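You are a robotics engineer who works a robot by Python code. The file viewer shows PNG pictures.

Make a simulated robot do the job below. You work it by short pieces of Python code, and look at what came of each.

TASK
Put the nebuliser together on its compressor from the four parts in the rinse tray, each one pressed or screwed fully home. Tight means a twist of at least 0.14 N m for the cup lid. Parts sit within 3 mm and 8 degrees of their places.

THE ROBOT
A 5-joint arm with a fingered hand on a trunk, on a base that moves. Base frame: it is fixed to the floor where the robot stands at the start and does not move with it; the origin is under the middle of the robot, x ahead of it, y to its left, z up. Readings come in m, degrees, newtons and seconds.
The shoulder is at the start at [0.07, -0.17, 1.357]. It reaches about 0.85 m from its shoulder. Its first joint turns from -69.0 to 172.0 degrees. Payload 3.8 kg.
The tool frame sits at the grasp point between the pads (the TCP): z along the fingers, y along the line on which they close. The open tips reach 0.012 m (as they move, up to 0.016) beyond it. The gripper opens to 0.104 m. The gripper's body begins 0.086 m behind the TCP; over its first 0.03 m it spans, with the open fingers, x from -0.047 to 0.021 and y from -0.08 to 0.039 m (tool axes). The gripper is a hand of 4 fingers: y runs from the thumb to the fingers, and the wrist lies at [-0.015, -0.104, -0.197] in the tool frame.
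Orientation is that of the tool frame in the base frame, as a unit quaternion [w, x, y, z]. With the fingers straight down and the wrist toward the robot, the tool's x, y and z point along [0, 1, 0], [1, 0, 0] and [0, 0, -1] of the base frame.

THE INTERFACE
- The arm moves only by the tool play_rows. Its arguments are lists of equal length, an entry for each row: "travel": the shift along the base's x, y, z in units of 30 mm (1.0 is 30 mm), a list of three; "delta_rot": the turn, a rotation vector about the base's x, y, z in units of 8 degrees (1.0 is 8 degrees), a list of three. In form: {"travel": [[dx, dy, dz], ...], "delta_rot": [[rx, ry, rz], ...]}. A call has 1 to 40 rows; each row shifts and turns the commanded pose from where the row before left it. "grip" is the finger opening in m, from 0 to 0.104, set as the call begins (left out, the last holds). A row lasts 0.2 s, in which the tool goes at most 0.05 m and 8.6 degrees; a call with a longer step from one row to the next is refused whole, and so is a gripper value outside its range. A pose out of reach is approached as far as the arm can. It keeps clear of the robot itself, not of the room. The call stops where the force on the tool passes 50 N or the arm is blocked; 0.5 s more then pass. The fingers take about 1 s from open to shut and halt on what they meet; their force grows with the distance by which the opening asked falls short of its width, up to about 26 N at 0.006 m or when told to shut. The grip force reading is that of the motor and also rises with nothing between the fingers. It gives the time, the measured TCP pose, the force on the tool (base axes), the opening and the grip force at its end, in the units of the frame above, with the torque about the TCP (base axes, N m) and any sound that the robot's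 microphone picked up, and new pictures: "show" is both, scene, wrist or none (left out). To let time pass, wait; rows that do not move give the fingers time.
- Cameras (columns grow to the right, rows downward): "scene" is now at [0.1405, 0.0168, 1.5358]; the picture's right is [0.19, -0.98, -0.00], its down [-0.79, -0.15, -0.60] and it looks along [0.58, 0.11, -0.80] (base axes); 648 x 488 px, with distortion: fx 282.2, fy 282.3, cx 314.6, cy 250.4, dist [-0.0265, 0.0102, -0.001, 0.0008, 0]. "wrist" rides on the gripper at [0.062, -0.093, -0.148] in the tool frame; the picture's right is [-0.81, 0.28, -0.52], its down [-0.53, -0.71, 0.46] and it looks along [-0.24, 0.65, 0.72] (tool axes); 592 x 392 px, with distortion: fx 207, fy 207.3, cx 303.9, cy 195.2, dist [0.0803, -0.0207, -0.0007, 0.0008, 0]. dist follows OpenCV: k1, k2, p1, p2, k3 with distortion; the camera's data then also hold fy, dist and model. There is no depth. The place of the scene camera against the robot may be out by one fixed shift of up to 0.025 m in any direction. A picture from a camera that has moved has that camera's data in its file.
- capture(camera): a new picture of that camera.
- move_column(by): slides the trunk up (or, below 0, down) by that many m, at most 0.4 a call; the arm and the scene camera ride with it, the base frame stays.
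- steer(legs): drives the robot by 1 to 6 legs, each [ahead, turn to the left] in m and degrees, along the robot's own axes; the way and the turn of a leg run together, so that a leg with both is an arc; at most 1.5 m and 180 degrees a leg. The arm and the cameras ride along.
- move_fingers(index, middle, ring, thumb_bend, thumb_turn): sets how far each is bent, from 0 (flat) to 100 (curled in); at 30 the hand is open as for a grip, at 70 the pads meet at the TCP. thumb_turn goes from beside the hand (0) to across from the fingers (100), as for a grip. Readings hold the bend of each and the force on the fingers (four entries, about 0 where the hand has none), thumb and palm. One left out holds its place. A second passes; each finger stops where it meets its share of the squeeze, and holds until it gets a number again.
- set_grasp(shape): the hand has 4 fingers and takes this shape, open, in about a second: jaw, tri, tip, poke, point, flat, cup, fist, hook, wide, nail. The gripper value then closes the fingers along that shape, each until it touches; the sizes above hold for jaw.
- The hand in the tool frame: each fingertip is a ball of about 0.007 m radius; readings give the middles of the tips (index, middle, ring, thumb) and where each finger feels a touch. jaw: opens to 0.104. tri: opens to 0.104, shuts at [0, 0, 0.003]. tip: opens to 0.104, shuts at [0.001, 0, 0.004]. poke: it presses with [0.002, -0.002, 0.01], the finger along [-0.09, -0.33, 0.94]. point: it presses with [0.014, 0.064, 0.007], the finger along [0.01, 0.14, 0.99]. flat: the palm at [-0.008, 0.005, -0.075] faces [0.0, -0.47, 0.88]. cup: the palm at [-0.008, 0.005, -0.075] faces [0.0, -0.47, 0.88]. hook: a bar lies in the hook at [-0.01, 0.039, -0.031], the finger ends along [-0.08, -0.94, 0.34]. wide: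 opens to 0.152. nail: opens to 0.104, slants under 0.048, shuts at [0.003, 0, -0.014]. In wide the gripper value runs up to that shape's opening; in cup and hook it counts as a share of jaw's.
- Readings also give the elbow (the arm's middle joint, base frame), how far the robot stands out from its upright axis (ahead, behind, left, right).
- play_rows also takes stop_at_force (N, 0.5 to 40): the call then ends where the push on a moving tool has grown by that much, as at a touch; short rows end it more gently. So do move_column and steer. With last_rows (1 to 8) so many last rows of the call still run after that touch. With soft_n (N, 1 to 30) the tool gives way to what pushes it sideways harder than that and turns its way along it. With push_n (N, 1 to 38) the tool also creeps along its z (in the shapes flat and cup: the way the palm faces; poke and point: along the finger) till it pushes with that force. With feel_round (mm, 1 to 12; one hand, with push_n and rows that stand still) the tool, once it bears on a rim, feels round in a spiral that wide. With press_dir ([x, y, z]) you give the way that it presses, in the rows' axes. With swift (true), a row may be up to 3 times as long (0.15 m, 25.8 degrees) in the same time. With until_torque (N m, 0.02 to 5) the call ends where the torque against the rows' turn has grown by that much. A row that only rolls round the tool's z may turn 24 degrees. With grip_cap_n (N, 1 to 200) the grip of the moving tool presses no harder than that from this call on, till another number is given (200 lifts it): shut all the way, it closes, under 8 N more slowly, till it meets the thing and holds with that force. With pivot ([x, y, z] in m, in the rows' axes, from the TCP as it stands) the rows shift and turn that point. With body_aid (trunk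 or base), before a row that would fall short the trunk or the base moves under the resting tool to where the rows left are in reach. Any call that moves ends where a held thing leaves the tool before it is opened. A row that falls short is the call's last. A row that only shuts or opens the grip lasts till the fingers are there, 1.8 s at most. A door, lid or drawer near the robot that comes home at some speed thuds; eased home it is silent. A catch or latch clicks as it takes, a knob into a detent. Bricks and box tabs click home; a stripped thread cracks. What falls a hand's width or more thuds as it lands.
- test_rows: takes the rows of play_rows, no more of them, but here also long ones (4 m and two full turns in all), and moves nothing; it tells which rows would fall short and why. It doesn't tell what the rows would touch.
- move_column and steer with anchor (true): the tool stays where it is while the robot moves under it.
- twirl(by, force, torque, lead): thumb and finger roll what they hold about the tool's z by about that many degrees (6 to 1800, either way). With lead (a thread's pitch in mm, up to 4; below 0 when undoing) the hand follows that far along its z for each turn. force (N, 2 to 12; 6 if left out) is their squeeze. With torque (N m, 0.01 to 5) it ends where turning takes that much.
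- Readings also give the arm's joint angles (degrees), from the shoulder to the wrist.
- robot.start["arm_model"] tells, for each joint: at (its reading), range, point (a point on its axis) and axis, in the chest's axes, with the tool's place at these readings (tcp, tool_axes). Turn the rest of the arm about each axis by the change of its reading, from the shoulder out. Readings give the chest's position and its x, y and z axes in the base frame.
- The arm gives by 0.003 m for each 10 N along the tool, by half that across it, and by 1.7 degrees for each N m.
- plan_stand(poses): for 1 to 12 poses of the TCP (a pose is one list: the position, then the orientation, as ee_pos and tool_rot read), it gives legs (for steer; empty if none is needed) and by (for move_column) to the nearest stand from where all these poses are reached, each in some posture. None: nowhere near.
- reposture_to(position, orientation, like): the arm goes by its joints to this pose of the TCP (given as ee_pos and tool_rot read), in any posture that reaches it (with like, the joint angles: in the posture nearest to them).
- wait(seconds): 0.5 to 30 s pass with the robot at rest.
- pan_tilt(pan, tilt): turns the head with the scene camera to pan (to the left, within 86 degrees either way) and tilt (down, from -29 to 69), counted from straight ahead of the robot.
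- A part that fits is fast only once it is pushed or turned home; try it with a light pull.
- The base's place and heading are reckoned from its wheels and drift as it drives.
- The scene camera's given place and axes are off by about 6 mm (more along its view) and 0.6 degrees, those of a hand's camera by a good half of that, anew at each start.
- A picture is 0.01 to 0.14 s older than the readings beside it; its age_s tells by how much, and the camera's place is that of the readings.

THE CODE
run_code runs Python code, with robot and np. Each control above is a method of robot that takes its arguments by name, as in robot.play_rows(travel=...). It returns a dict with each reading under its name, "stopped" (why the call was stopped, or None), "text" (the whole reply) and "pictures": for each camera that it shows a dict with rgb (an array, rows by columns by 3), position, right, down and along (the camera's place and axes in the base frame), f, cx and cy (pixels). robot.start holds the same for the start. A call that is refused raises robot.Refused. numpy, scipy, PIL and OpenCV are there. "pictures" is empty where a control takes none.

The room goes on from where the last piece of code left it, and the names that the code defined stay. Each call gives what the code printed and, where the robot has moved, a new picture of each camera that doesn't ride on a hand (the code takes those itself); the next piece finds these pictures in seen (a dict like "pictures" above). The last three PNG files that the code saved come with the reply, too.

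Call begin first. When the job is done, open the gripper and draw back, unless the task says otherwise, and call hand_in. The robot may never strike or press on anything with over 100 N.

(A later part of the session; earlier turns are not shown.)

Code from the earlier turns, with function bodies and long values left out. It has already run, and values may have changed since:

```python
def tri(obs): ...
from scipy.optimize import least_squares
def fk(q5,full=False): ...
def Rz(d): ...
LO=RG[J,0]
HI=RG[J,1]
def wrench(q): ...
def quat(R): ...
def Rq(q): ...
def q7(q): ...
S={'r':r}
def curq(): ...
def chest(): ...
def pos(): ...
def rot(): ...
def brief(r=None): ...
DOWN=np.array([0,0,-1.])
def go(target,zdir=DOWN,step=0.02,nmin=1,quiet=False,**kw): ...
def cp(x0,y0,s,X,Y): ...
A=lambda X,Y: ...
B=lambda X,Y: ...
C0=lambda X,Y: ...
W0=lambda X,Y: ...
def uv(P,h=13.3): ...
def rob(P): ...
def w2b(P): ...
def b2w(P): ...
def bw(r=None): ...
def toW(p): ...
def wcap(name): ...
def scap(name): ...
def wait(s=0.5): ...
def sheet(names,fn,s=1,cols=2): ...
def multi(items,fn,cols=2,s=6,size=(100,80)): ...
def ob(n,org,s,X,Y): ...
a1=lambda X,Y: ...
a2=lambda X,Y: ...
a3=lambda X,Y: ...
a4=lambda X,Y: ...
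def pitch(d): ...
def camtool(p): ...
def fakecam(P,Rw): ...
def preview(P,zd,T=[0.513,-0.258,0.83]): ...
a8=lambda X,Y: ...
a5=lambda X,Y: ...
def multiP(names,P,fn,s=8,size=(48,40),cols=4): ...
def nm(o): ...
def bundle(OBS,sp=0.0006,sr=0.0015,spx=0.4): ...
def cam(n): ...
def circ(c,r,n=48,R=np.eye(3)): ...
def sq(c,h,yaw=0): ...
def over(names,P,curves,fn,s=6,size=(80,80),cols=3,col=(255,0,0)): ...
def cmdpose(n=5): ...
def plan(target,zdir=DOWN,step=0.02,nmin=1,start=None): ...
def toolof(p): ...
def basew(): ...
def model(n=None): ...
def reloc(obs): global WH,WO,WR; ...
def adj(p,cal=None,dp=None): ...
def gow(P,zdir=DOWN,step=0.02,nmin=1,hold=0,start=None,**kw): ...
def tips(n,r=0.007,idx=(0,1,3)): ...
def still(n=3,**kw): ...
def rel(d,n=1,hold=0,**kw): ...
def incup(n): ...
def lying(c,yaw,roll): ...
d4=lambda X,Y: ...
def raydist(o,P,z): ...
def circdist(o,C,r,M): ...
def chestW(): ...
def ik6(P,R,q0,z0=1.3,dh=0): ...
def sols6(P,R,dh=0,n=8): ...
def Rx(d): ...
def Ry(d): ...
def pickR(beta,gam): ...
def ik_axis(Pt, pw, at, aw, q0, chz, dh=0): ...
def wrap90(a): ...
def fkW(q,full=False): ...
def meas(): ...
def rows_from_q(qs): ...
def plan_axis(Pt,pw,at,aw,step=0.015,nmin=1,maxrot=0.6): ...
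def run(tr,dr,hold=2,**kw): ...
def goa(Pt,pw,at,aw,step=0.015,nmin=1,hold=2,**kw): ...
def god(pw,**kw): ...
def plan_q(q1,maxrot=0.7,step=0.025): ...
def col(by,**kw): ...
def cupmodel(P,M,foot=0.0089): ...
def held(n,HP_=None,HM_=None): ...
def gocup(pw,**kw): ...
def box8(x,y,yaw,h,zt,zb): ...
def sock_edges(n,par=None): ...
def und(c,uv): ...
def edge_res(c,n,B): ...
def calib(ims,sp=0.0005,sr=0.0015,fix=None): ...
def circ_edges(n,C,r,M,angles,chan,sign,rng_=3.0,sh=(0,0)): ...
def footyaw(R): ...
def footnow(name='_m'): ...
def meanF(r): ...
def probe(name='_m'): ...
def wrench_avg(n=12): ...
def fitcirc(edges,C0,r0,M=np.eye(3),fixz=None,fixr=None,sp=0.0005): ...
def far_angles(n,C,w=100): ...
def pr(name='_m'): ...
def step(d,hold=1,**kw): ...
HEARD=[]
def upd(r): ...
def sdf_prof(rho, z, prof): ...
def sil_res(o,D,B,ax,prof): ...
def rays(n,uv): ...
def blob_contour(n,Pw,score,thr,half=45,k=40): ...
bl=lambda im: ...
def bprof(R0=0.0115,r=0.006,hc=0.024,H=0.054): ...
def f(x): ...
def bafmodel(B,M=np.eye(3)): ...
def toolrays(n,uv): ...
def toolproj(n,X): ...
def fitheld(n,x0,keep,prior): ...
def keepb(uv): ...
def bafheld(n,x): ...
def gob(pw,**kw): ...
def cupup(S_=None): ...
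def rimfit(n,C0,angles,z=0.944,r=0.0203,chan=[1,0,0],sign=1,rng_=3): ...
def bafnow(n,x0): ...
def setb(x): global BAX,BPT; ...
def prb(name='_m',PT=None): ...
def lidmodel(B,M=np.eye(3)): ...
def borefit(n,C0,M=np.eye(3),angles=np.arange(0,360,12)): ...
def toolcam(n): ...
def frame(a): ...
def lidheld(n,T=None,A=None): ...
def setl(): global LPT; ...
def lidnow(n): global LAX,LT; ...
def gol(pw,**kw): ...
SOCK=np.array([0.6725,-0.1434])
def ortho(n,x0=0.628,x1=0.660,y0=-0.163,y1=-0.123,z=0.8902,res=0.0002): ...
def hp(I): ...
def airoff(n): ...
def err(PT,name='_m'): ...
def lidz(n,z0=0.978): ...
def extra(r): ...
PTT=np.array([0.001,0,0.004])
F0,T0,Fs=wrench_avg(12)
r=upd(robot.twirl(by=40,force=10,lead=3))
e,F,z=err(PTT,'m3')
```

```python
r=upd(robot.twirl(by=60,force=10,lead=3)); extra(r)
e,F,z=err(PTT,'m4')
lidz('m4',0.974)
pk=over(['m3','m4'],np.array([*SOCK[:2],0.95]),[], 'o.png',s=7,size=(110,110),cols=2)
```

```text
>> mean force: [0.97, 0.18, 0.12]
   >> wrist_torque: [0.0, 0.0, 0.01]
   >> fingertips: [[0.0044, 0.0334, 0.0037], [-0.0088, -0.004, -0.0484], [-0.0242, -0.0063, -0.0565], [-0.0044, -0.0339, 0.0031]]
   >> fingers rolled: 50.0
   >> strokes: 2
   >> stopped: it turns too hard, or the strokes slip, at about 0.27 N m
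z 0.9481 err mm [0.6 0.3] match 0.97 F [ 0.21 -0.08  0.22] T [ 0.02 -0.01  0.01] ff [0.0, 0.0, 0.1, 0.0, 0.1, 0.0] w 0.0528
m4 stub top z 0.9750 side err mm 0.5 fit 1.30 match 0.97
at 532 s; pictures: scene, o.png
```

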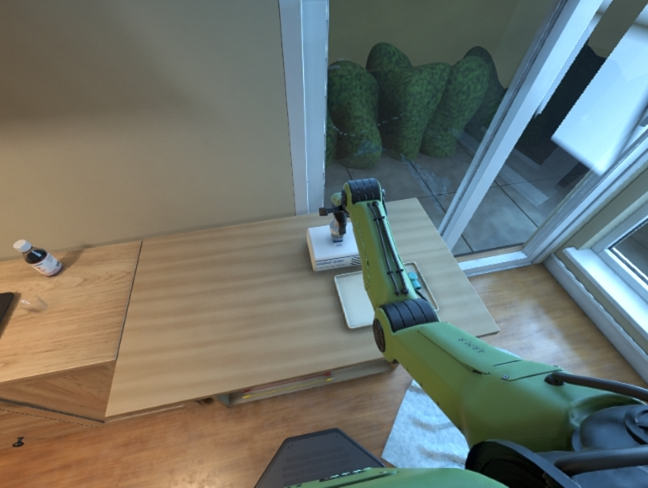

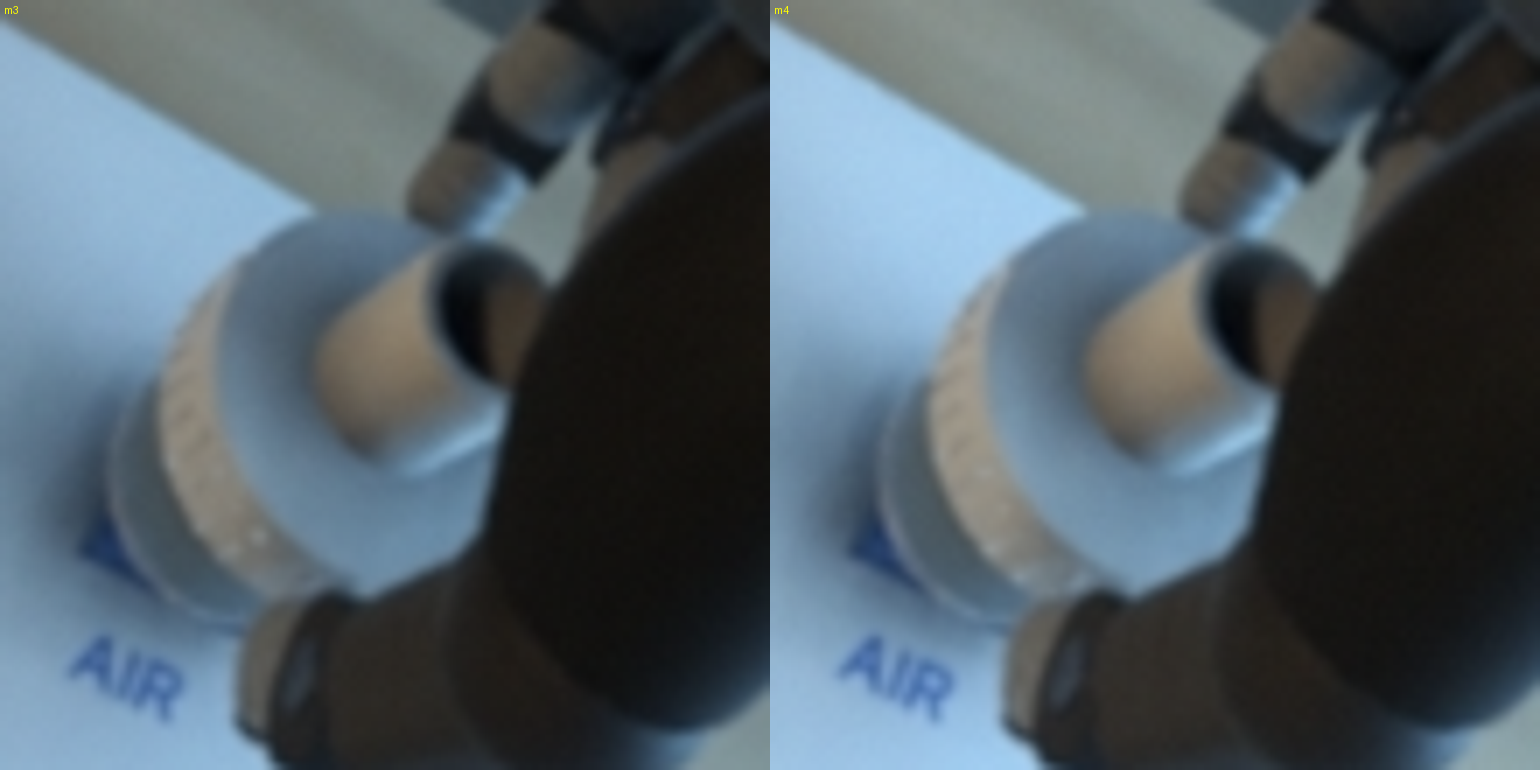

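```python
def yawdir(a): a=np.radians(a); return [np.cos(a),np.sin(a),0]
def curyaw():
    P,R=meas(); return np.degrees(np.arctan2(R[1,1],R[0,1])), np.degrees(np.arccos(-R[2,2]))
print(curyaw())
r=still(8,grip=0.0,grip_cap_n=11); extra(r)
e,F,z=err(PTT,'m5')
F1,T1,_=wrench_avg(8); print('gripped',F1.round(2),T1.round(3))
print(curyaw(), S['r']['fingertips'])
```

```text
(np.float64(-3.0566641008037454), np.float64(0.08856606175015955))
t 534.3 W [ 0.672  -0.145   0.9523] z [ 0.004  0.001 -1.   ] yaw -3.2 F [ 0.6  0.2 -0.7] T [ 0.03 -0.02 -0.01] w 0.0438 ff [10.4, 0.1, 0.0, 0.1, 9.2, 0.0] q [ 34.5   0.8  69.5 -66.8   1.2] chz 1.3741 stop None
   >> mean force: [0.49, 0.04, 0.1]
   >> touch: [[0.0009, 0.0247, 0.0049], -, -, [-0.0003, -0.0227, 0.0029]]
   >> mean force: [0.49, 0.04, 0.1]
   >> wrist_torque: [0.03, -0.01, -0.01]
   >> fingertips: [[-0.0003, 0.0287, 0.0036], [-0.009, -0.0012, -0.0592], [-0.0244, -0.0035, -0.0662], [0.0015, -0.0278, 0.003]]
   >> touch: [[0.0009, 0.0247, 0.0049], -, -, [-0.0003, -0.0227, 0.0029]]
z 0.9474 err mm [ 1.  -0.2] match 0.98 F [1.18 0.14 0.03] T [ 0.01 -0.03 -0.05] ff [10.3, 0.0, 0.0, 0.0, 9.3, 0.1] w 0.0438
gripped [ 0.83 -0.16 -0.09] [ 0.008 -0.026 -0.038]
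(np.float64(-3.15991317621585), np.float64(0.08306157385708313)) [[-0.0003, 0.0287, 0.0036], [-0.009, -0.0012, -0.0592], [-0.0244, -0.0035, -0.0662], [0.0015, -0.0278, 0.003]]
at 539 s; pictures: scene
```

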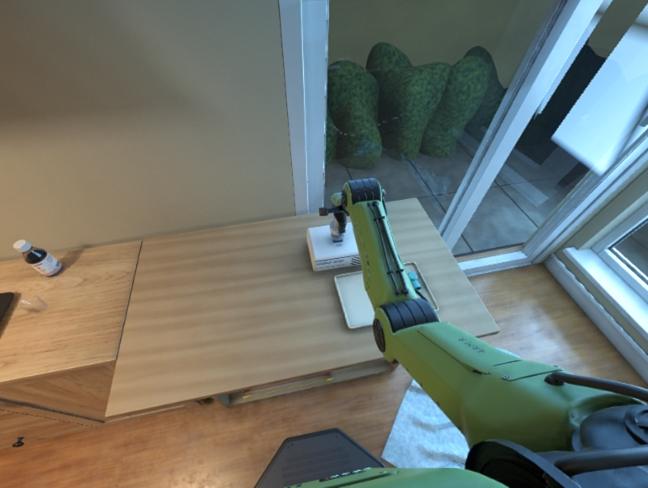

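```python
def yawby(d,dz=0):
    P,R=meas(); y=np.degrees(np.arctan2(R[1,1],R[0,1])); el=R[2,1]
    a=np.array(yawdir(y+d)); a[2]=el
    tr,dr,qs=plan_axis(PTT,P+R@PTT+[0,0,dz],[0,1,0],a,nmin=3)
    r=upd(robot.play_rows(travel=tr+[[0,0,0]]*2,delta_rot=dr+[[0,0,0]]*2))
    if r['stopped']: print('stopped',r['stopped'])
    F,T,_=wrench_avg(10); rr=S['r']
    print('yaw/tilt',np.round(curyaw(),2),'F',F.round(2),'T',T.round(3),'ff',rr['finger forces'],'tips',rr['fingertips'][0],rr['fingertips'][3])
    return F,T
F,T=yawby(-2,-0.001)
F,T=yawby(-2)
```

```text
yaw/tilt [-4.8   1.25] F [ 0.16 -0.53  2.17] T [-0.002 -0.013  0.026] ff [10.3, 0.0, 0.0, 0.1, 10.0, 0.0] tips [0.0005, 0.0289, 0.0047] [0.0011, -0.0275, 0.0026]
yaw/tilt [-7.05  2.73] F [ 0.52 -1.23  2.73] T [-0.004 -0.011  0.124] ff [10.9, 0.1, 0.0, 0.1, 10.2, 0.0] tips [-0.0014, 0.0284, 0.0038] [0.0007, -0.0281, 0.0038]
at 551 s; pictures: scene
```

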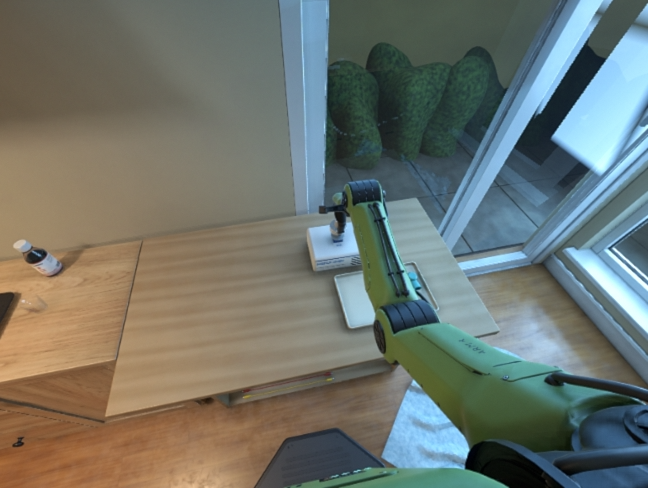

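```python
F,T=yawby(-1.8)
```

```text
yaw/tilt [-8.61  3.92] F [ 1.07 -0.86  2.74] T [-0.    -0.011  0.167] ff [11.2, 0.0, 0.1, 0.1, 10.0, 0.0] tips [-0.0014, 0.0284, 0.0038] [0.0007, -0.0281, 0.0038]
at 558 s; pictures: scene
```

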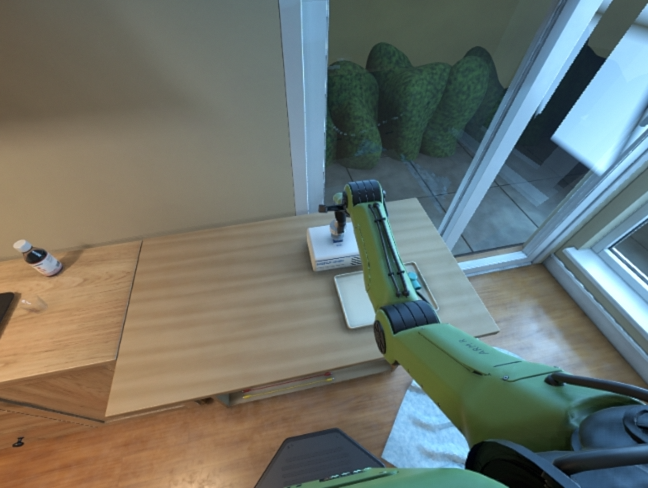

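```python
wcap('m6')
F,T=yawby(-1.5)
wcap('m7')
```

```text
yaw/tilt [-10.09   4.91] F [ 1.62 -0.02  3.13] T [-0.003 -0.     0.204] ff [12.1, 0.0, 0.0, 0.1, 10.2, 0.1] tips [0.0007, 0.0289, 0.0049] [-0.0014, -0.0283, 0.0028]
at 564 s; pictures: scene
```

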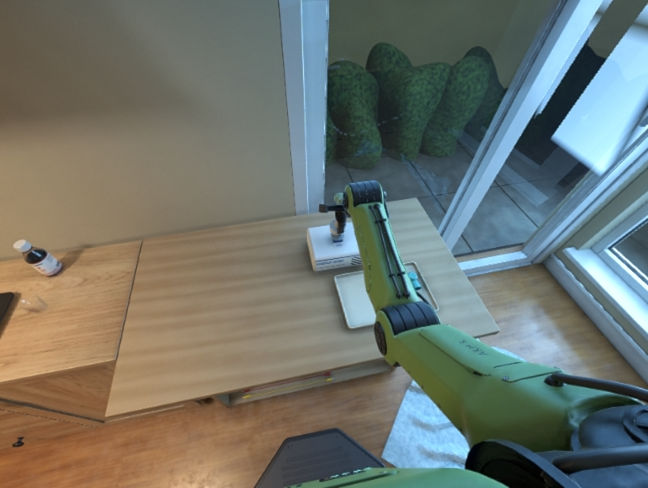

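```python
r=still(6,grip=0.072); extra(r)
F,T,_=wrench_avg(4); print(F.round(2),T.round(3))
P,R=meas()
r=god(P+[0,0,0.012],hold=2)
pr('m8')
r=god([0.672,-0.144,1.01],hold=2)
pr('m9'); lidz('m9',0.974)
sheet(['m8','m9'],'o.png',s=1.3,cols=2)
print(HEARD)
```

```text
t 565.9 W [ 0.6722 -0.1461  0.9521] z [ 0.02   0.082 -0.996] yaw -10.3 F [-0.8 -0.6  0.4] T [ 0.    0.01 -0.02] w 0.0705 ff [0.1, 0.1, 0.0, 0.0, 0.0, 0.1] q [ 33.6   1.3  70.3 -66.3   9.9] chz 1.3727 stop None
   >> mean force: [0.43, 0.06, 0.53]
   >> mean force: [0.43, 0.06, 0.53]
   >> wrist_torque: [0.0, 0.01, -0.02]
   >> fingertips: [[-0.0009, 0.0427, 0.0039], [-0.0092, -0.0039, -0.0467], [-0.0249, -0.0076, -0.0557], [-0.0007, -0.0438, 0.003]]
[ 0.07 -0.05  0.  ] [ 0.015 -0.001 -0.002]
t 568.8 W [ 0.6725 -0.1456  0.9647] z [ 0.  0. -1.] yaw -3.0 F [-0.1 -0.4  0.3] T [-0.01  0.02  0.01] w 0.0705 ff [0.0, 0.0, 0.0, 0.1, 0.1, 0.0] q [ 35.    0.9  70.9 -69.    1.1] chz 1.3727 stop None
   >> mean force: [-0.26, -0.26, 0.19]
tcp [ 0.6728 -0.1444  0.9625] F [ 0.07 -0.09 -0.15] T [-0.01  0.01  0.02] ff [0.0, 0.1, 0.1, 0.1, 0.0, 0.0] w 0.0705 None []
t 570.6 W [ 0.6711 -0.1442  1.0115] z [-0.001  0.002 -1.   ] yaw -3.1 F [-0.6  0.  -0.3] T [ 0.01 -0.02  0.  ] w 0.0705 ff [0.1, 0.0, 0.0, 0.1, 0.0, 0.0] q [ 36.9   0.8  77.3 -77.2   1.1] chz 1.3726 stop None
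   >> mean force: [0.09, 0.17, 0.07]
tcp [ 0.672  -0.1435  1.011 ] F [-0.1  -0.14 -0.3 ] T [ 0.01  0.01 -0.01] ff [0.0, 0.0, 0.0, 0.0, 0.0, 0.0] w 0.0705 None []
m9 stub top z 0.9748 side err mm 0.1 fit 0.18 match 0.97
[(266.5, 'heard: snap')]
at 571 s; pictures: scene, o.png
```

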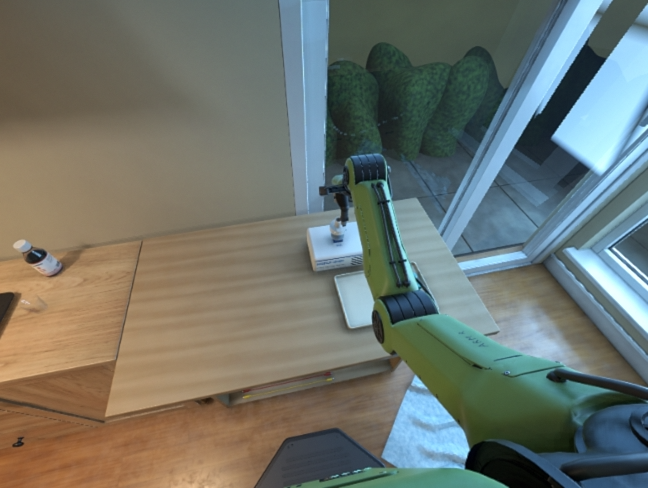

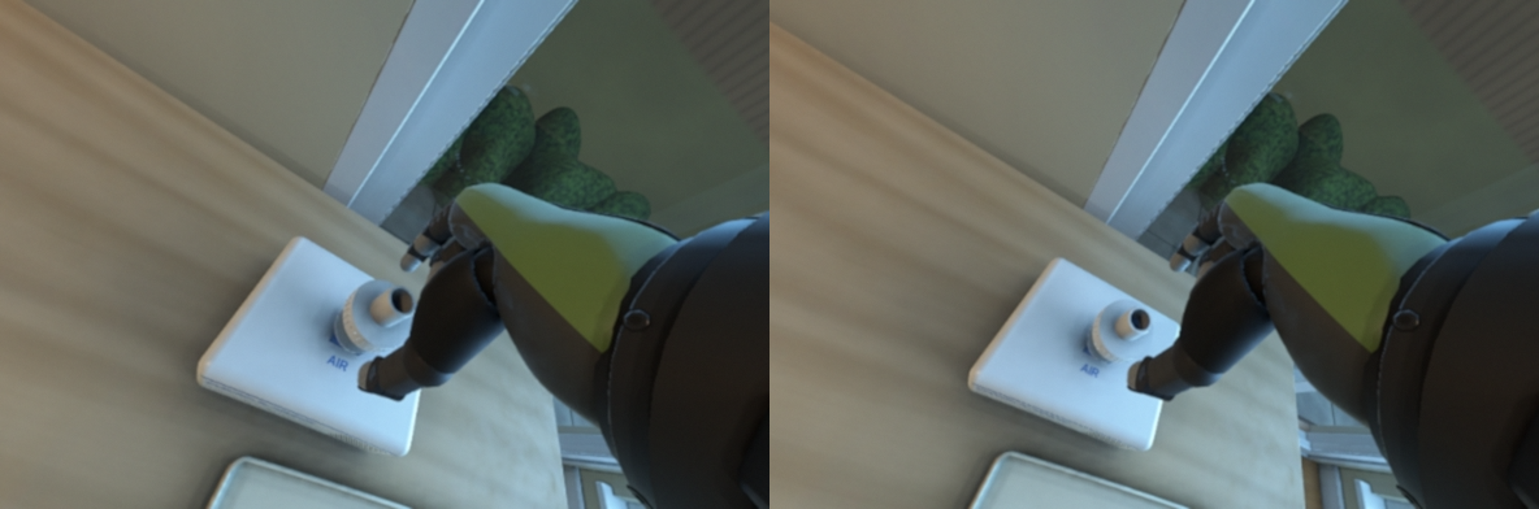

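```python
r=god([0.63,-0.19,1.04],hold=1)
r=upd(robot.set_grasp(shape='tri')); extra(r)
r=god([0.58,-0.30,0.98],hold=2,step=0.02); wait(0.5); wcap('n0')
r=god([0.58,-0.37,0.93],hold=2,step=0.02); wait(0.5); wcap('n1')
r=god([0.53,-0.37,0.93],hold=2,step=0.02); wait(0.5); wcap('n2')
sheet(['n0','n1','n2'],'o.png',s=1.3,cols=2)
```

```text
t 572.5 W [ 0.6291 -0.1898  1.0414] z [-0.     0.004 -1.   ] yaw -12.1 F [ 0.  -1.3  0.2] T [-0.01  0.01  0.02] w 0.0705 ff [0.0, 0.0, 0.1, 0.1, 0.0, 0.0] q [ 32.3   6.   91.7 -87.5   8.8] chz 1.3727 stop None
   >> wrist_torque: [0.02, -0.02, -0.01]
   >> fingertips: [[0.0083, 0.0579, 0.0034], [-0.0088, 0.0526, 0.0039], [-0.0249, -0.0076, -0.0557], [0.0002, -0.0589, 0.0022]]
t 575.7 W [ 0.5814 -0.3007  0.9794] z [ 0.002  0.001 -1.   ] yaw -32.8 F [-0.3 -0.5 -0.4] T [ 0.05 -0.02  0.  ] w 0.0947 ff [0.1, 0.0, 0.0, 0.0, 0.0, 0.0] q [ 22.4  18.3  92.  -82.1  28.9] chz 1.3727 stop None
   >> mean force: [0.27, -0.28, -0.07]
t 578.2 W [ 0.5785 -0.3706  0.9306] z [ 0.003 -0.003 -1.   ] yaw -42.0 F [-0.1  0.7 -0.3] T [0.   0.   0.01] w 0.0947 ff [0.0, 0.0, 0.0, 0.0, 0.1, 0.0] q [ 22.3  23.1  78.8 -71.5  37. ] chz 1.3727 stop None
   >> mean force: [0.45, -0.45, 0.16]
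t 580.3 W [ 0.5315 -0.3709  0.932 ] z [ 0.  0. -1.] yaw -47.0 F [-0.4 -0.3 -0.1] T [-0.01 -0.02  0.  ] w 0.0947 ff [0.1, 0.1, 0.1, 0.1, 0.0, 0.1] q [ 14.2  25.9  90.2 -77.7  44.7] chz 1.3726 stop None
   >> mean force: [-0.34, 0.32, -0.12]
at 581 s; pictures: scene, o.png
```

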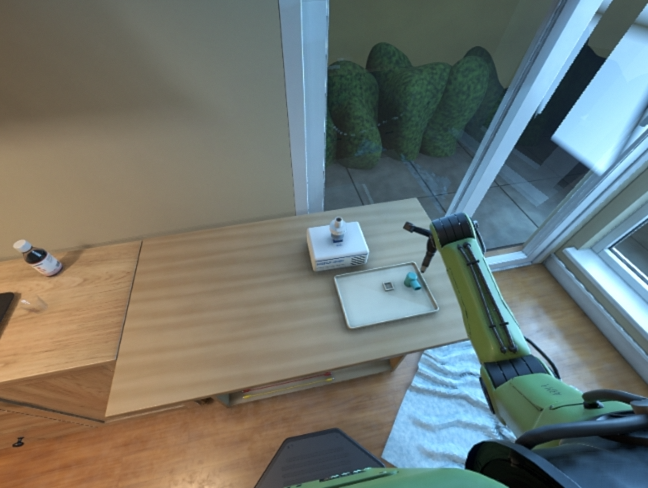

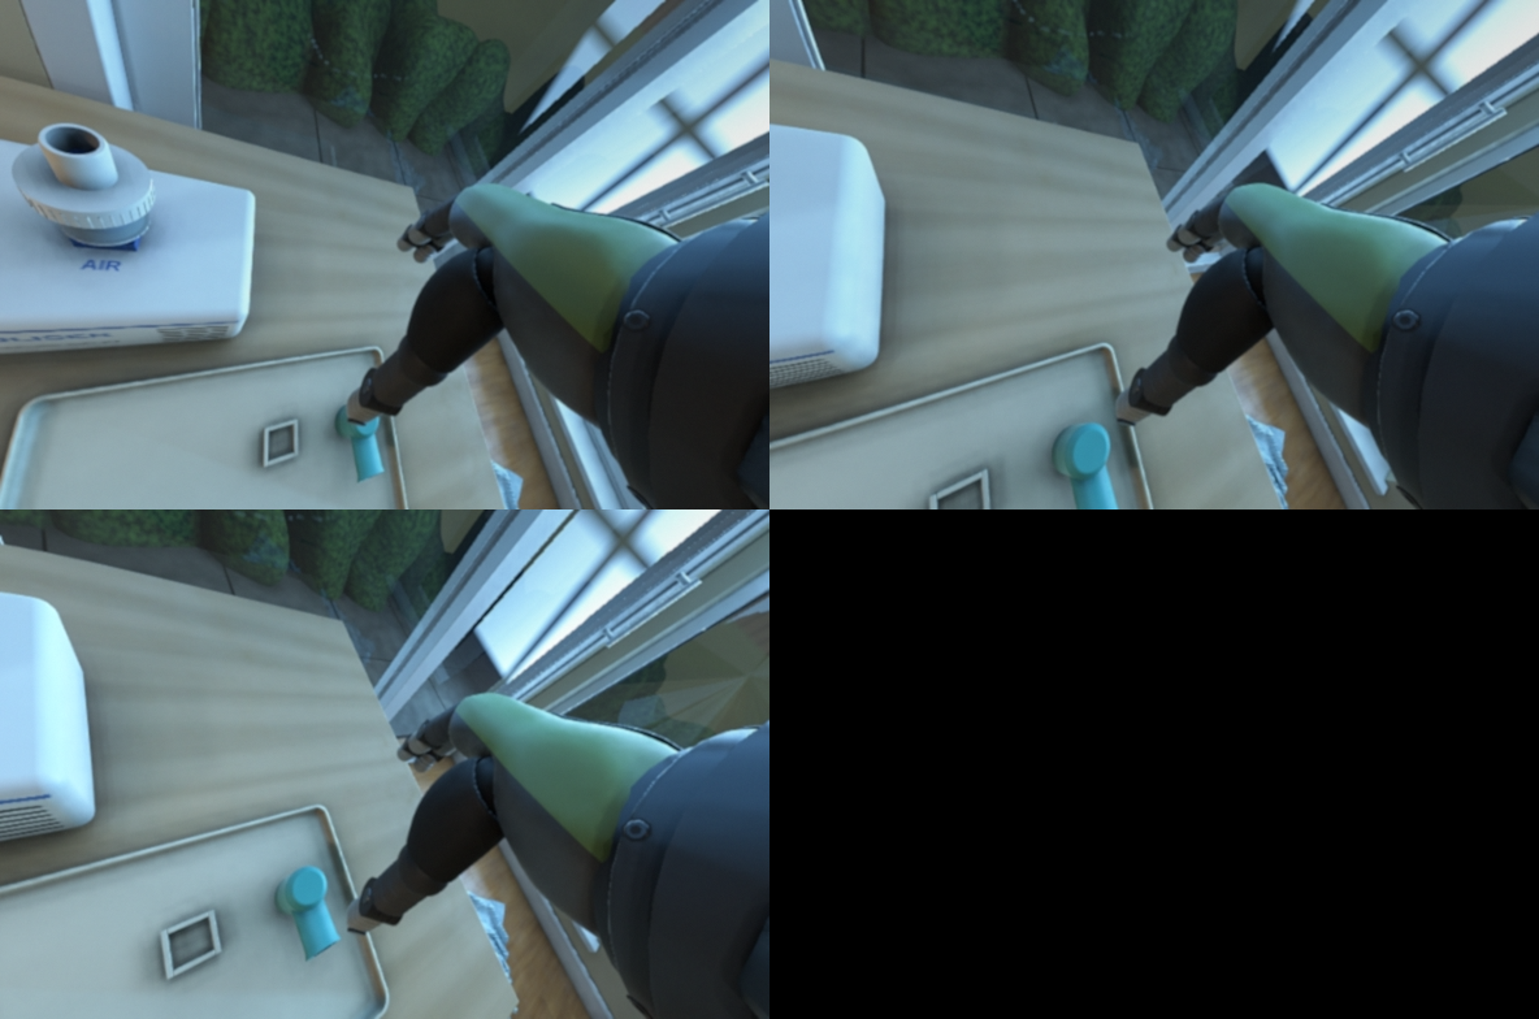

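```python
r=god([0.47,-0.35,0.91],hold=2,step=0.02); wait(0.5); wcap('n3')
r=god([0.45,-0.29,0.90],hold=2,step=0.02); wait(0.5); wcap('n4')
MP=np.array([0.513,-0.324,0.845])
pk=over(['n1','n2','n3','n4','g0','i1'],MP+[-0.01,0,0],[],'o.png',s=5,size=(100,100),cols=3)
sheet(['n3','n4'],'o2.png',s=1.3,cols=2)
```

```text
t 584.7 W [ 0.4703 -0.3511  0.9089] z [ 0.  0. -1.] yaw -46.3 F [ 0.1 -0.8 -0.6] T [-0.02  0.03  0.  ] w 0.0947 ff [0.0, 0.1, 0.0, 0.1, 0.1, 0.0] q [  2.   27.4 101.5 -77.9  49.9] chz 1.3726 stop None
   >> mean force: [0.11, 0.08, -0.02]
t 586.8 W [ 0.4483 -0.2888  0.9007] z [-0.001 -0.003 -1.   ] yaw -32.7 F [-0.5 -0.8  0.3] T [-0.03 -0.01  0.02] w 0.0947 ff [0.0, 0.0, 0.1, 0.1, 0.0, 0.0] q [ -4.1  22.3 109.1 -74.2  38.8] chz 1.3726 stop None
   >> mean force: [-0.14, 0.3, 0.11]
at 588 s; pictures: scene, o.png, o2.png
```

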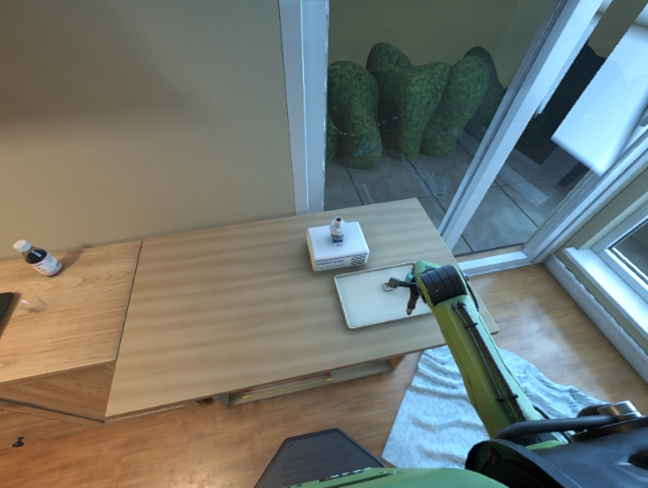

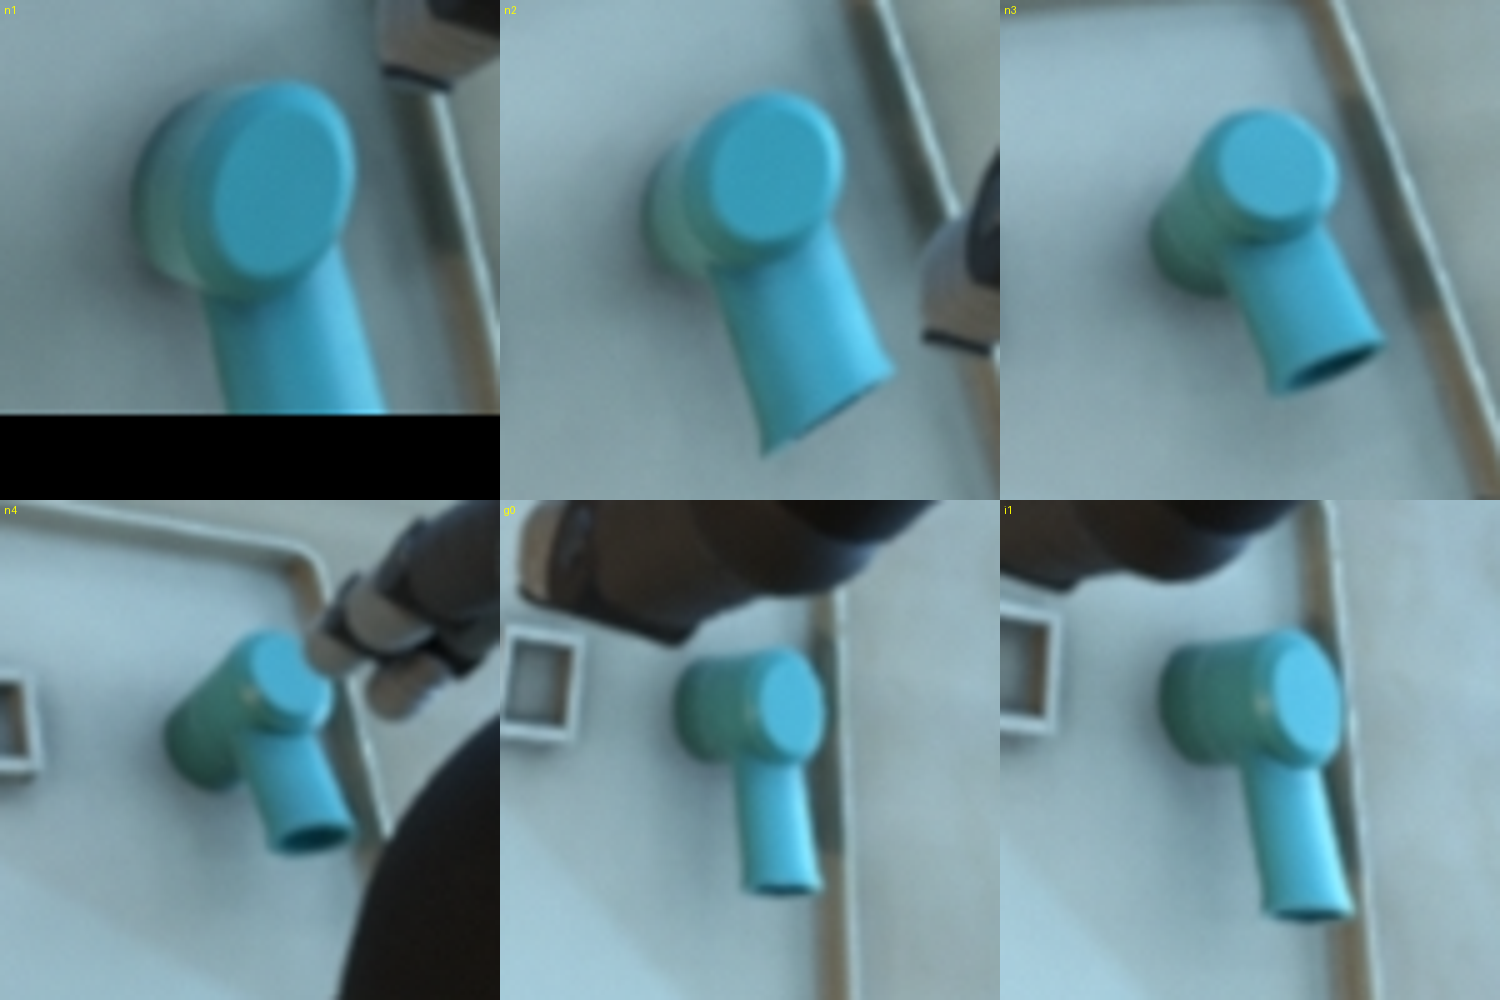

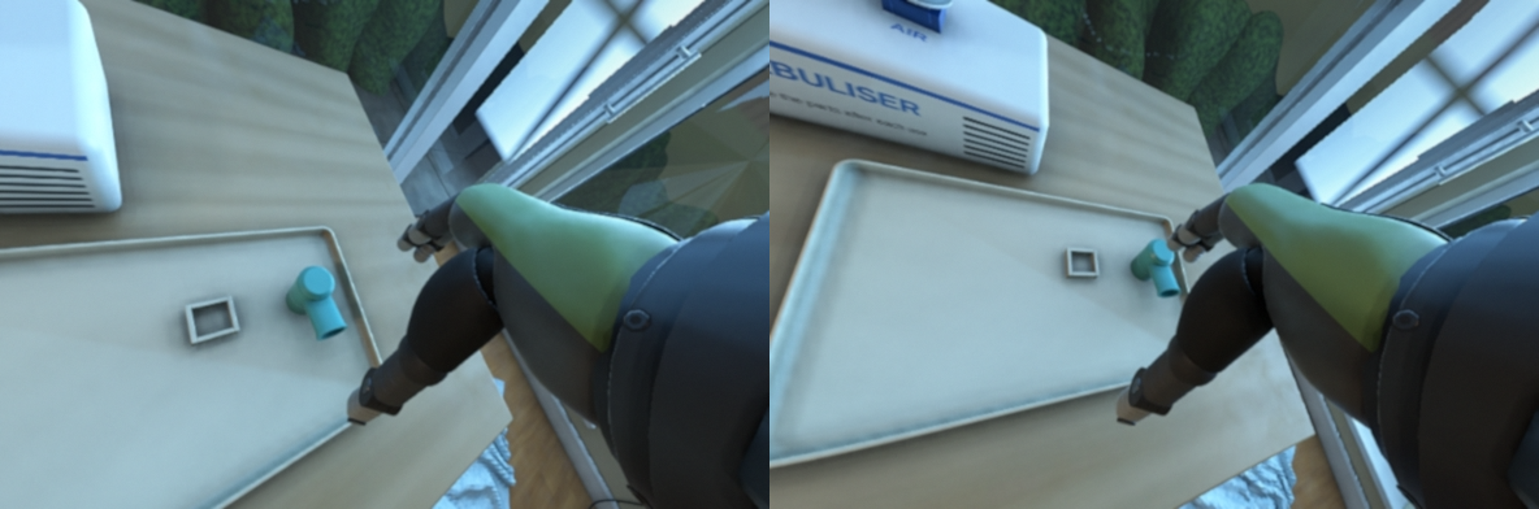

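```python
top=[pk('n1',278,190),pk('n2',768,178),pk('n3',1270,168),pk('n4',287,677),pk('g0',789,705),pk('i1',1306,698)]
X,res=tri(top); print('top',X.round(4),res); MT=X
print('top(4)',tri(top[:4]))
L=[pk('n2',762,457),pk('n3',1272,393),pk('n4',268,848),pk('g0',742,888),pk('i1',1262,912)]
Rr=[pk('n2',896,372),pk('n3',1387,343),pk('n4',355,830),pk('g0',822,888),pk('i1',1355,912)]
XL,res=tri(L); print(XL.round(4),res); XR,res=tri(Rr); print(XR.round(4),res)
ST=(XL+XR)/2; d=ST-MT; print('spout tip',ST.round(4),'len',np.linalg.norm(d[:2]),'dir',np.degrees(np.arctan2(d[1],d[0])),'w',np.linalg.norm(XL-XR))
def mpmodel(T,H=0.040):
    return [circ(T,0.0105,32),circ(T-[0,0,0.003],0.0135,32),circ(T-[0,0,H],0.0135,32)]
pk=over(['n1','n2','n3','n4','g0','i1'],MP+[-0.01,0,0],mpmodel(MT,MT[2]-0.824)+[np.array([XL,XR])],'o.png',s=5,size=(100,100),cols=3)
```

```text
top [ 0.5137 -0.3243  0.8647] [array([ 0.1, -1. ]), array([0. , 0.6]), array([-0.4, -0. ]), array([-0.8,  0.1]), array([0.8, 0.1]), array([0. , 0.3])]
top(4) (array([ 0.5135, -0.3242,  0.8657]), [array([ 0.5, -0.5]), array([0.3, 0.7]), array([-0.1, -0.2]), array([-0.4, -0.2])])
[ 0.4731 -0.3142  0.8558] [array([0.9, 0.3]), array([-0.5, -0.3]), array([-1. ,  0.2]), array([ 0.7, -0.1]), array([-0. ,  0.1])]
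[ 0.4743 -0.3368  0.8613] [array([-0.4,  0.1]), array([-0.7, -0.8]), array([-0.2,  0.8]), array([ 0.9, -0.1]), array([0. , 0.5])]
spout tip [ 0.4737 -0.3255  0.8586] len 0.039966576678723054 dir -178.3456618433632 w 0.02320699524351637
at 588 s; pictures: o.png
```

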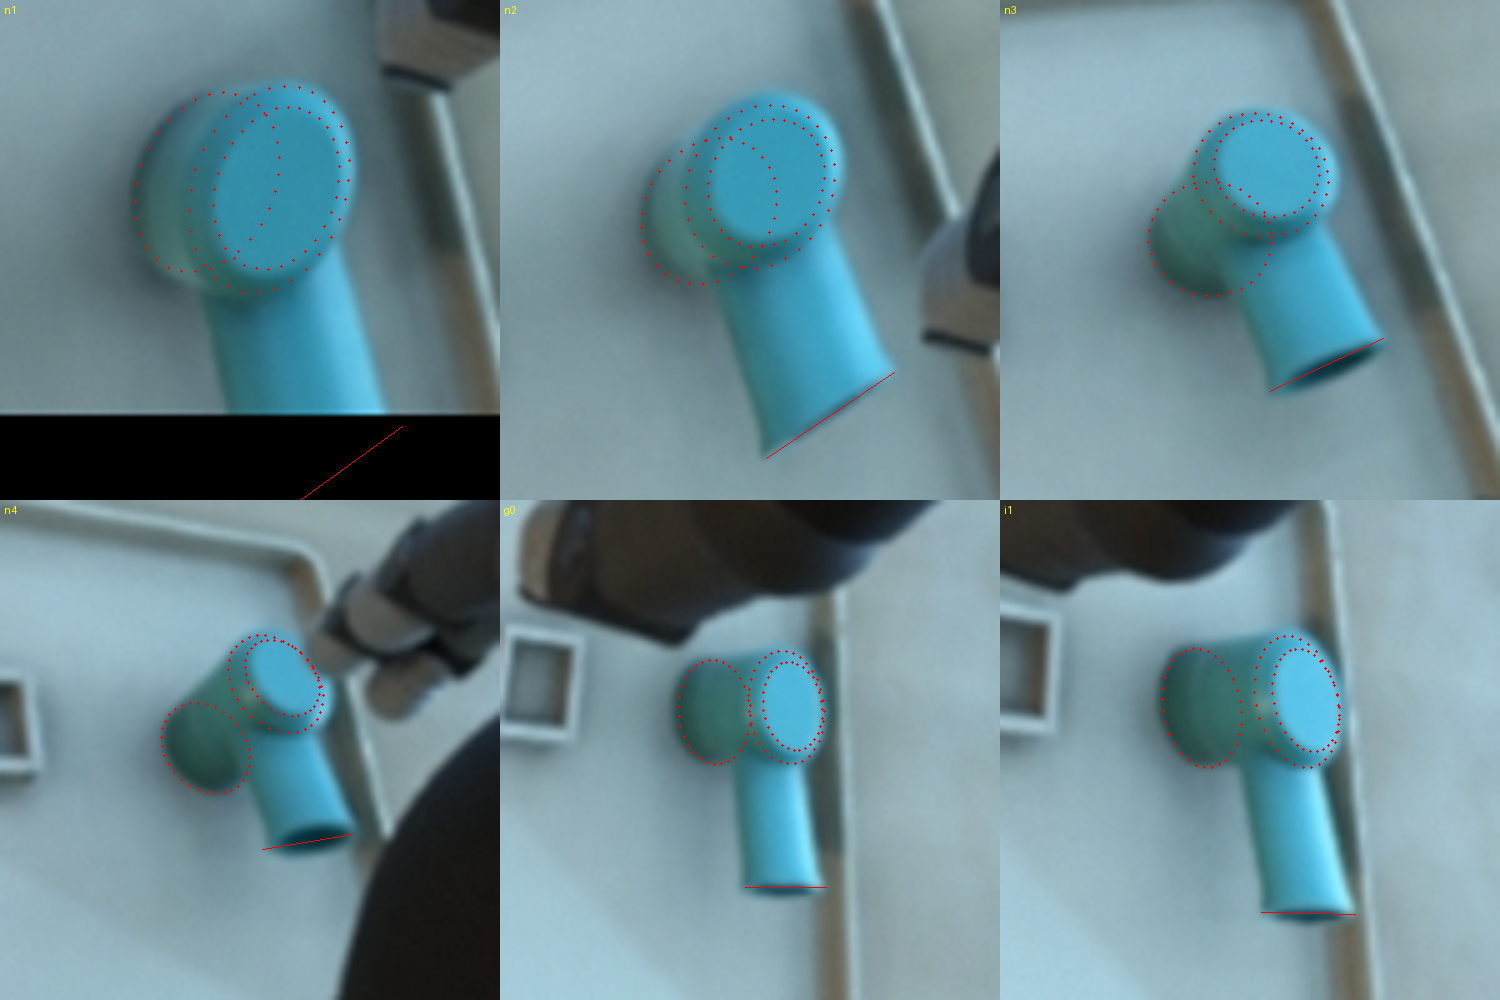

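```python
print(LO,HI,basew() if callable(basew) else basew)
G=np.array([0.5136,-0.3243,0.853])
q0=curq()
for chz in [1.15,1.22,1.30,1.373,1.44,1.48]:
    q,e,P,R,pts=ik_axis(np.zeros(3),G,np.array([0,0,1.]),np.array(DOWN),q0,chz)
    s='chz %.2f down: e %.4f yaw %.1f q %s'%(chz,e,np.degrees(np.arctan2(R[1,1],R[0,1])),q.round(0))
    print(s)
    for y in [-70,-80,-89]:
        q2,e,P,R,pts=ik_axis(np.zeros(3),G,np.array([0,1.,0]),np.array(yawdir(y)),q,chz)
        print('     yaw',y,'e %.4f'%e,'z',R[:,2].round(2),'tilt %.1f'%np.degrees(np.arccos(-R[2,2])),'q',q2.round(0),'elbow/wrist',pts[2].round(2),pts[-1].round(2))
```

```text
[ -66.  -23.    2. -115. -172.] [170. 147. 144. 115. 172.] [ 0.004   0.0448 -1.8876]
chz 1.15 down: e 0.0000 yaw -48.7 q [  22.   26.  113. -108.   43.]
     yaw -70 e 0.0000 z [ 0.3   0.11 -0.95] tilt 18.6 q [  16.   29.  118. -105.   74.] elbow/wrist [ 0.18 -0.3   0.87] [ 0.43 -0.28  0.99]
     yaw -80 e 0.0385 z [ 0.58  0.14 -0.8 ] tilt 36.6 q [  6.  33. 123. -92.  98.] elbow/wrist [ 0.12 -0.31  0.87] [ 0.4  -0.28  0.97]
     yaw -89 e 0.1299 z [ 0.55  0.14 -0.82] tilt 34.5 q [  11.   31.  121. -100.   99.] elbow/wrist [ 0.15 -0.31  0.87] [ 0.41 -0.28  0.98]
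chz 1.22 down: e 0.0000 yaw -45.0 q [ 15.  25. 107. -95.  43.]
     yaw -70 e 0.0000 z [ 0.46  0.17 -0.87] tilt 29.6 q [  2.  30. 115. -80.  87.] elbow/wrist [ 0.11 -0.3   0.93] [ 0.41 -0.29  0.98]
     yaw -80 e 0.0939 z [ 0.51  0.18 -0.84] tilt 32.9 q [  3.  29. 114. -83.  95.] elbow/wrist [ 0.11 -0.3   0.93] [ 0.41 -0.29  0.98]
     yaw -89 e 0.1756 z [ 0.47  0.18 -0.86] tilt 30.3 q [  7.  28. 113. -92.  97.] elbow/wrist [ 0.13 -0.29  0.93] [ 0.42 -0.29  0.99]
chz 1.30 down: e 0.0000 yaw -39.2 q [  9.  23.  98. -78.  40.]
     yaw -70 e 0.0590 z [ 0.5   0.24 -0.83] tilt 34.0 q [ -3.  27. 103. -61.  90.] elbow/wrist [ 0.08 -0.29  1.  ] [ 0.4  -0.3   0.98]
     yaw -80 e 0.1537 z [ 0.46  0.23 -0.86] tilt 31.0 q [  1.  26. 102. -71.  93.] elbow/wrist [ 0.1  -0.28  1.  ] [ 0.41 -0.3   0.99]
     yaw -89 e 0.2277 z [ 0.41  0.23 -0.88] tilt 27.8 q [  6.  24. 100. -82.  95.] elbow/wrist [ 0.13 -0.27  1.  ] [ 0.43 -0.29  1.  ]
chz 1.37 down: e 0.0000 yaw -34.0 q [  7.  21.  86. -62.  35.]
     yaw -70 e 0.1046 z [ 0.51  0.3  -0.81] tilt 36.2 q [ -3.  24.  88. -44.  88.] elbow/wrist [ 0.08 -0.27  1.06] [ 0.4  -0.31  0.97]
     yaw -80 e 0.2012 z [ 0.44  0.28 -0.85] tilt 31.5 q [  1.  23.  88. -58.  91.] elbow/wrist [ 0.1  -0.26  1.06] [ 0.41 -0.3   0.99]
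     yaw -89 e 0.2725 z [ 0.37  0.27 -0.89] tilt 27.4 q [  6.  21.  87. -70.  93.] elbow/wrist [ 0.13 -0.26  1.06] [ 0.43 -0.3   1.  ]
chz 1.44 down: e 0.0000 yaw -30.0 q [  9.  18.  71. -47.  31.]
     yaw -70 e 0.1315 z [ 0.57  0.35 -0.74] tilt 42.1 q [ -0.  21.  69. -23.  88.] elbow/wrist [ 0.09 -0.25  1.12] [ 0.39 -0.32  0.96]
     yaw -80 e 0.2368 z [ 0.46  0.32 -0.83] tilt 33.8 q [  3.  20.  72. -42.  89.] elbow/wrist [ 0.11 -0.25  1.12] [ 0.41 -0.31  0.99]
     yaw -89 e 0.3099 z [ 0.36  0.31 -0.88] tilt 28.4 q [  8.  19.  71. -56.  92.] elbow/wrist [ 0.14 -0.24  1.13] [ 0.43 -0.31  1.  ]
chz 1.48 down: e 0.0000 yaw -28.1 q [ 12.  17.  58. -37.  28.]
     yaw -70 e 0.0969 z [ 0.8   0.4  -0.44] tilt 63.7 q [23. 16.  2. 41. 91.] elbow/wrist [ 0.22 -0.23  1.19] [ 0.35 -0.32  0.91]
     yaw -80 e 0.2530 z [ 0.49  0.34 -0.8 ] tilt 36.7 q [  6.  18.  59. -29.  89.] elbow/wrist [ 0.13 -0.24  1.16] [ 0.4  -0.32  0.98]
     yaw -89 e 0.3301 z [ 0.37  0.33 -0.87] tilt 29.8 q [ 11.  18.  59. -46.  91.] elbow/wrist [ 0.16 -0.24  1.17] [ 0.43 -0.31  1.  ]
at 588 s; pictures: none, as the robot has not moved
```

```python
def ik_at(bx,by,h,chz,Pt,pw,at,aw,q0):
    C=Rz(h); cc=np.array([bx,by,chz])
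    def f(q):
        p,R=fk(q); return np.r_[(cc+C@(p+R@Pt)-pw)*10,C@R@at-aw]
    s=least_squares(f,np.clip(q0,LO+1e-3,HI-1e-3),bounds=(LO,HI),x_scale=30)
    p,R,pts,_=fk(s.x,True)
    return s.x,np.linalg.norm(s.fun),cc+C@p,C@R,cc+pts@C.T
c,C=chestW(); print(c, np.degrees(np.arctan2(C[1,0],C[0,0])), Rz(10).round(3))
for (bx,by) in [(c[0],c[1]),(c[0],c[1]+0.1),(c[0],c[1]+0.2),(c[0]-0.05,c[1]+0.15)]:
  for h in [-40,-20,0,20,40,60]:
    s='b %.2f %.2f h %d:'%(bx,by,h)
    for chz in [1.15,1.22,1.30,1.37]:
        q,e,P,R,pts=ik_at(bx,by,h,chz,np.zeros(3),G,np.array([0,0,1.]),np.array(DOWN),np.array([10,25,100,-80,40.]))
        s+=' | %s'%('%.0f q%s'%(np.degrees(np.arctan2(R[1,1],R[0,1])),q.round(0).astype(int)) if e<1e-3 else '--')
    print(s)
```

```text
[0.0046 0.0408 1.3726] -1.7529753801840597 [[ 0.985 -0.174  0.   ]
 [ 0.174  0.985  0.   ]
 [ 0.     0.     1.   ]]
b 0.00 0.04 h -40: | -4 q[ 39 -21  82 -90 -27] | -6 q[ 34 -20  77 -79 -28] | -9 q[ 31 -18  66 -64 -26] | -12 q[ 32 -17  51 -49 -24]
b 0.00 0.04 h -20: | -23 q[ 31   2 102 -97   2] | -23 q[ 25   2  97 -85   2] | -22 q[ 21   1  86 -70   2] | -22 q[ 20   1  74 -57   2]
b 0.00 0.04 h 0: | -52 q[  21   28  113 -110   48] | -48 q[ 14  27 108 -96  48] | -41 q[  8  25  99 -79  44] | -36 q[  6  23  87 -63  39]
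b 0.00 0.04 h 20: | -- | -- | -- | --
b 0.00 0.04 h 40: | -- | -- | -- | --
b 0.00 0.04 h 60: | -- | -- | -- | --
b 0.00 0.14 h -40: | -21 q[ 47 -12  71 -82 -13] | -22 q[ 42 -11  65 -71 -14] | -23 q[ 41 -10  51 -56 -13] | -25 q[ 46  -9  26 -37 -11]
b 0.00 0.14 h -20: | -39 q[ 36  12  91 -92  16] | -38 q[ 31  11  85 -81  16] | -37 q[ 27  10  75 -67  15] | -35 q[ 28   9  61 -52  14]
b 0.00 0.14 h 0: | -76 q[  26   37   98 -110   63] | -71 q[ 19  35  93 -98  64] | -63 q[ 13  32  85 -81  60] | -54 q[ 11  30  74 -63  54]
b 0.00 0.14 h 20: | -- | -- | -- | -149 q[ 46  41   3 -83 131]
b 0.00 0.14 h 40: | -- | -- | -- | --
b 0.00 0.14 h 60: | -- | -- | -- | --
b 0.00 0.24 h -40: | -34 q[ 58  -4  50 -70  -3] | -34 q[ 56  -4  40 -58  -4] | -- | --
b 0.00 0.24 h -20: | -52 q[ 44  19  74 -85  23] | -51 q[ 40  18  67 -74  23] | -48 q[ 38  17  55 -59  22] | -46 q[ 42  15  33 -40  19]
b 0.00 0.24 h 0: | -91 q[  34   42   77 -104   69] | -88 q[ 28  40  72 -93  71] | -79 q[ 23  37  64 -76  67] | -69 q[ 23  34  52 -58  60]
b 0.00 0.24 h 20: | -162 q[  54   59   22 -114  123] | -155 q[  51   55   14 -100  121] | -139 q[ 45  51   9 -83 113] | -119 q[ 37  47   7 -65 103]
b 0.00 0.24 h 40: | -- | -- | -- | -31 q[-55  63  45   5 123]
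b 0.00 0.24 h 60: | -- | -- | -- | --
b -0.05 0.19 h -40: | -26 q[ 62  -9  39 -65  -7] | -27 q[ 63  -9  23 -50  -7] | -- | --
b -0.05 0.19 h -20: | -41 q[ 47  12  69 -81  14] | -40 q[ 43  12  62 -70  14] | -38 q[ 42  11  48 -55  14] | --
b -0.05 0.19 h 0: | -71 q[ 35  37  80 -97  54] | -68 q[ 30  35  74 -86  56] | -62 q[ 26  32  65 -70  53] | -55 q[ 27  30  50 -53  47]
b -0.05 0.19 h 20: | -- | -143 q[  46   50   29 -106  117] | -129 q[ 39  46  25 -90 111] | -108 q[ 30  43  26 -72 101]
b -0.05 0.19 h 40: | -- | -- | 18 q[-50  69  29  47  86] | --
b -0.05 0.19 h 60: | -- | -- | -- | -38 q[-61  52  34   7 140]
at 588 s; pictures: none, as the robot has not moved
```

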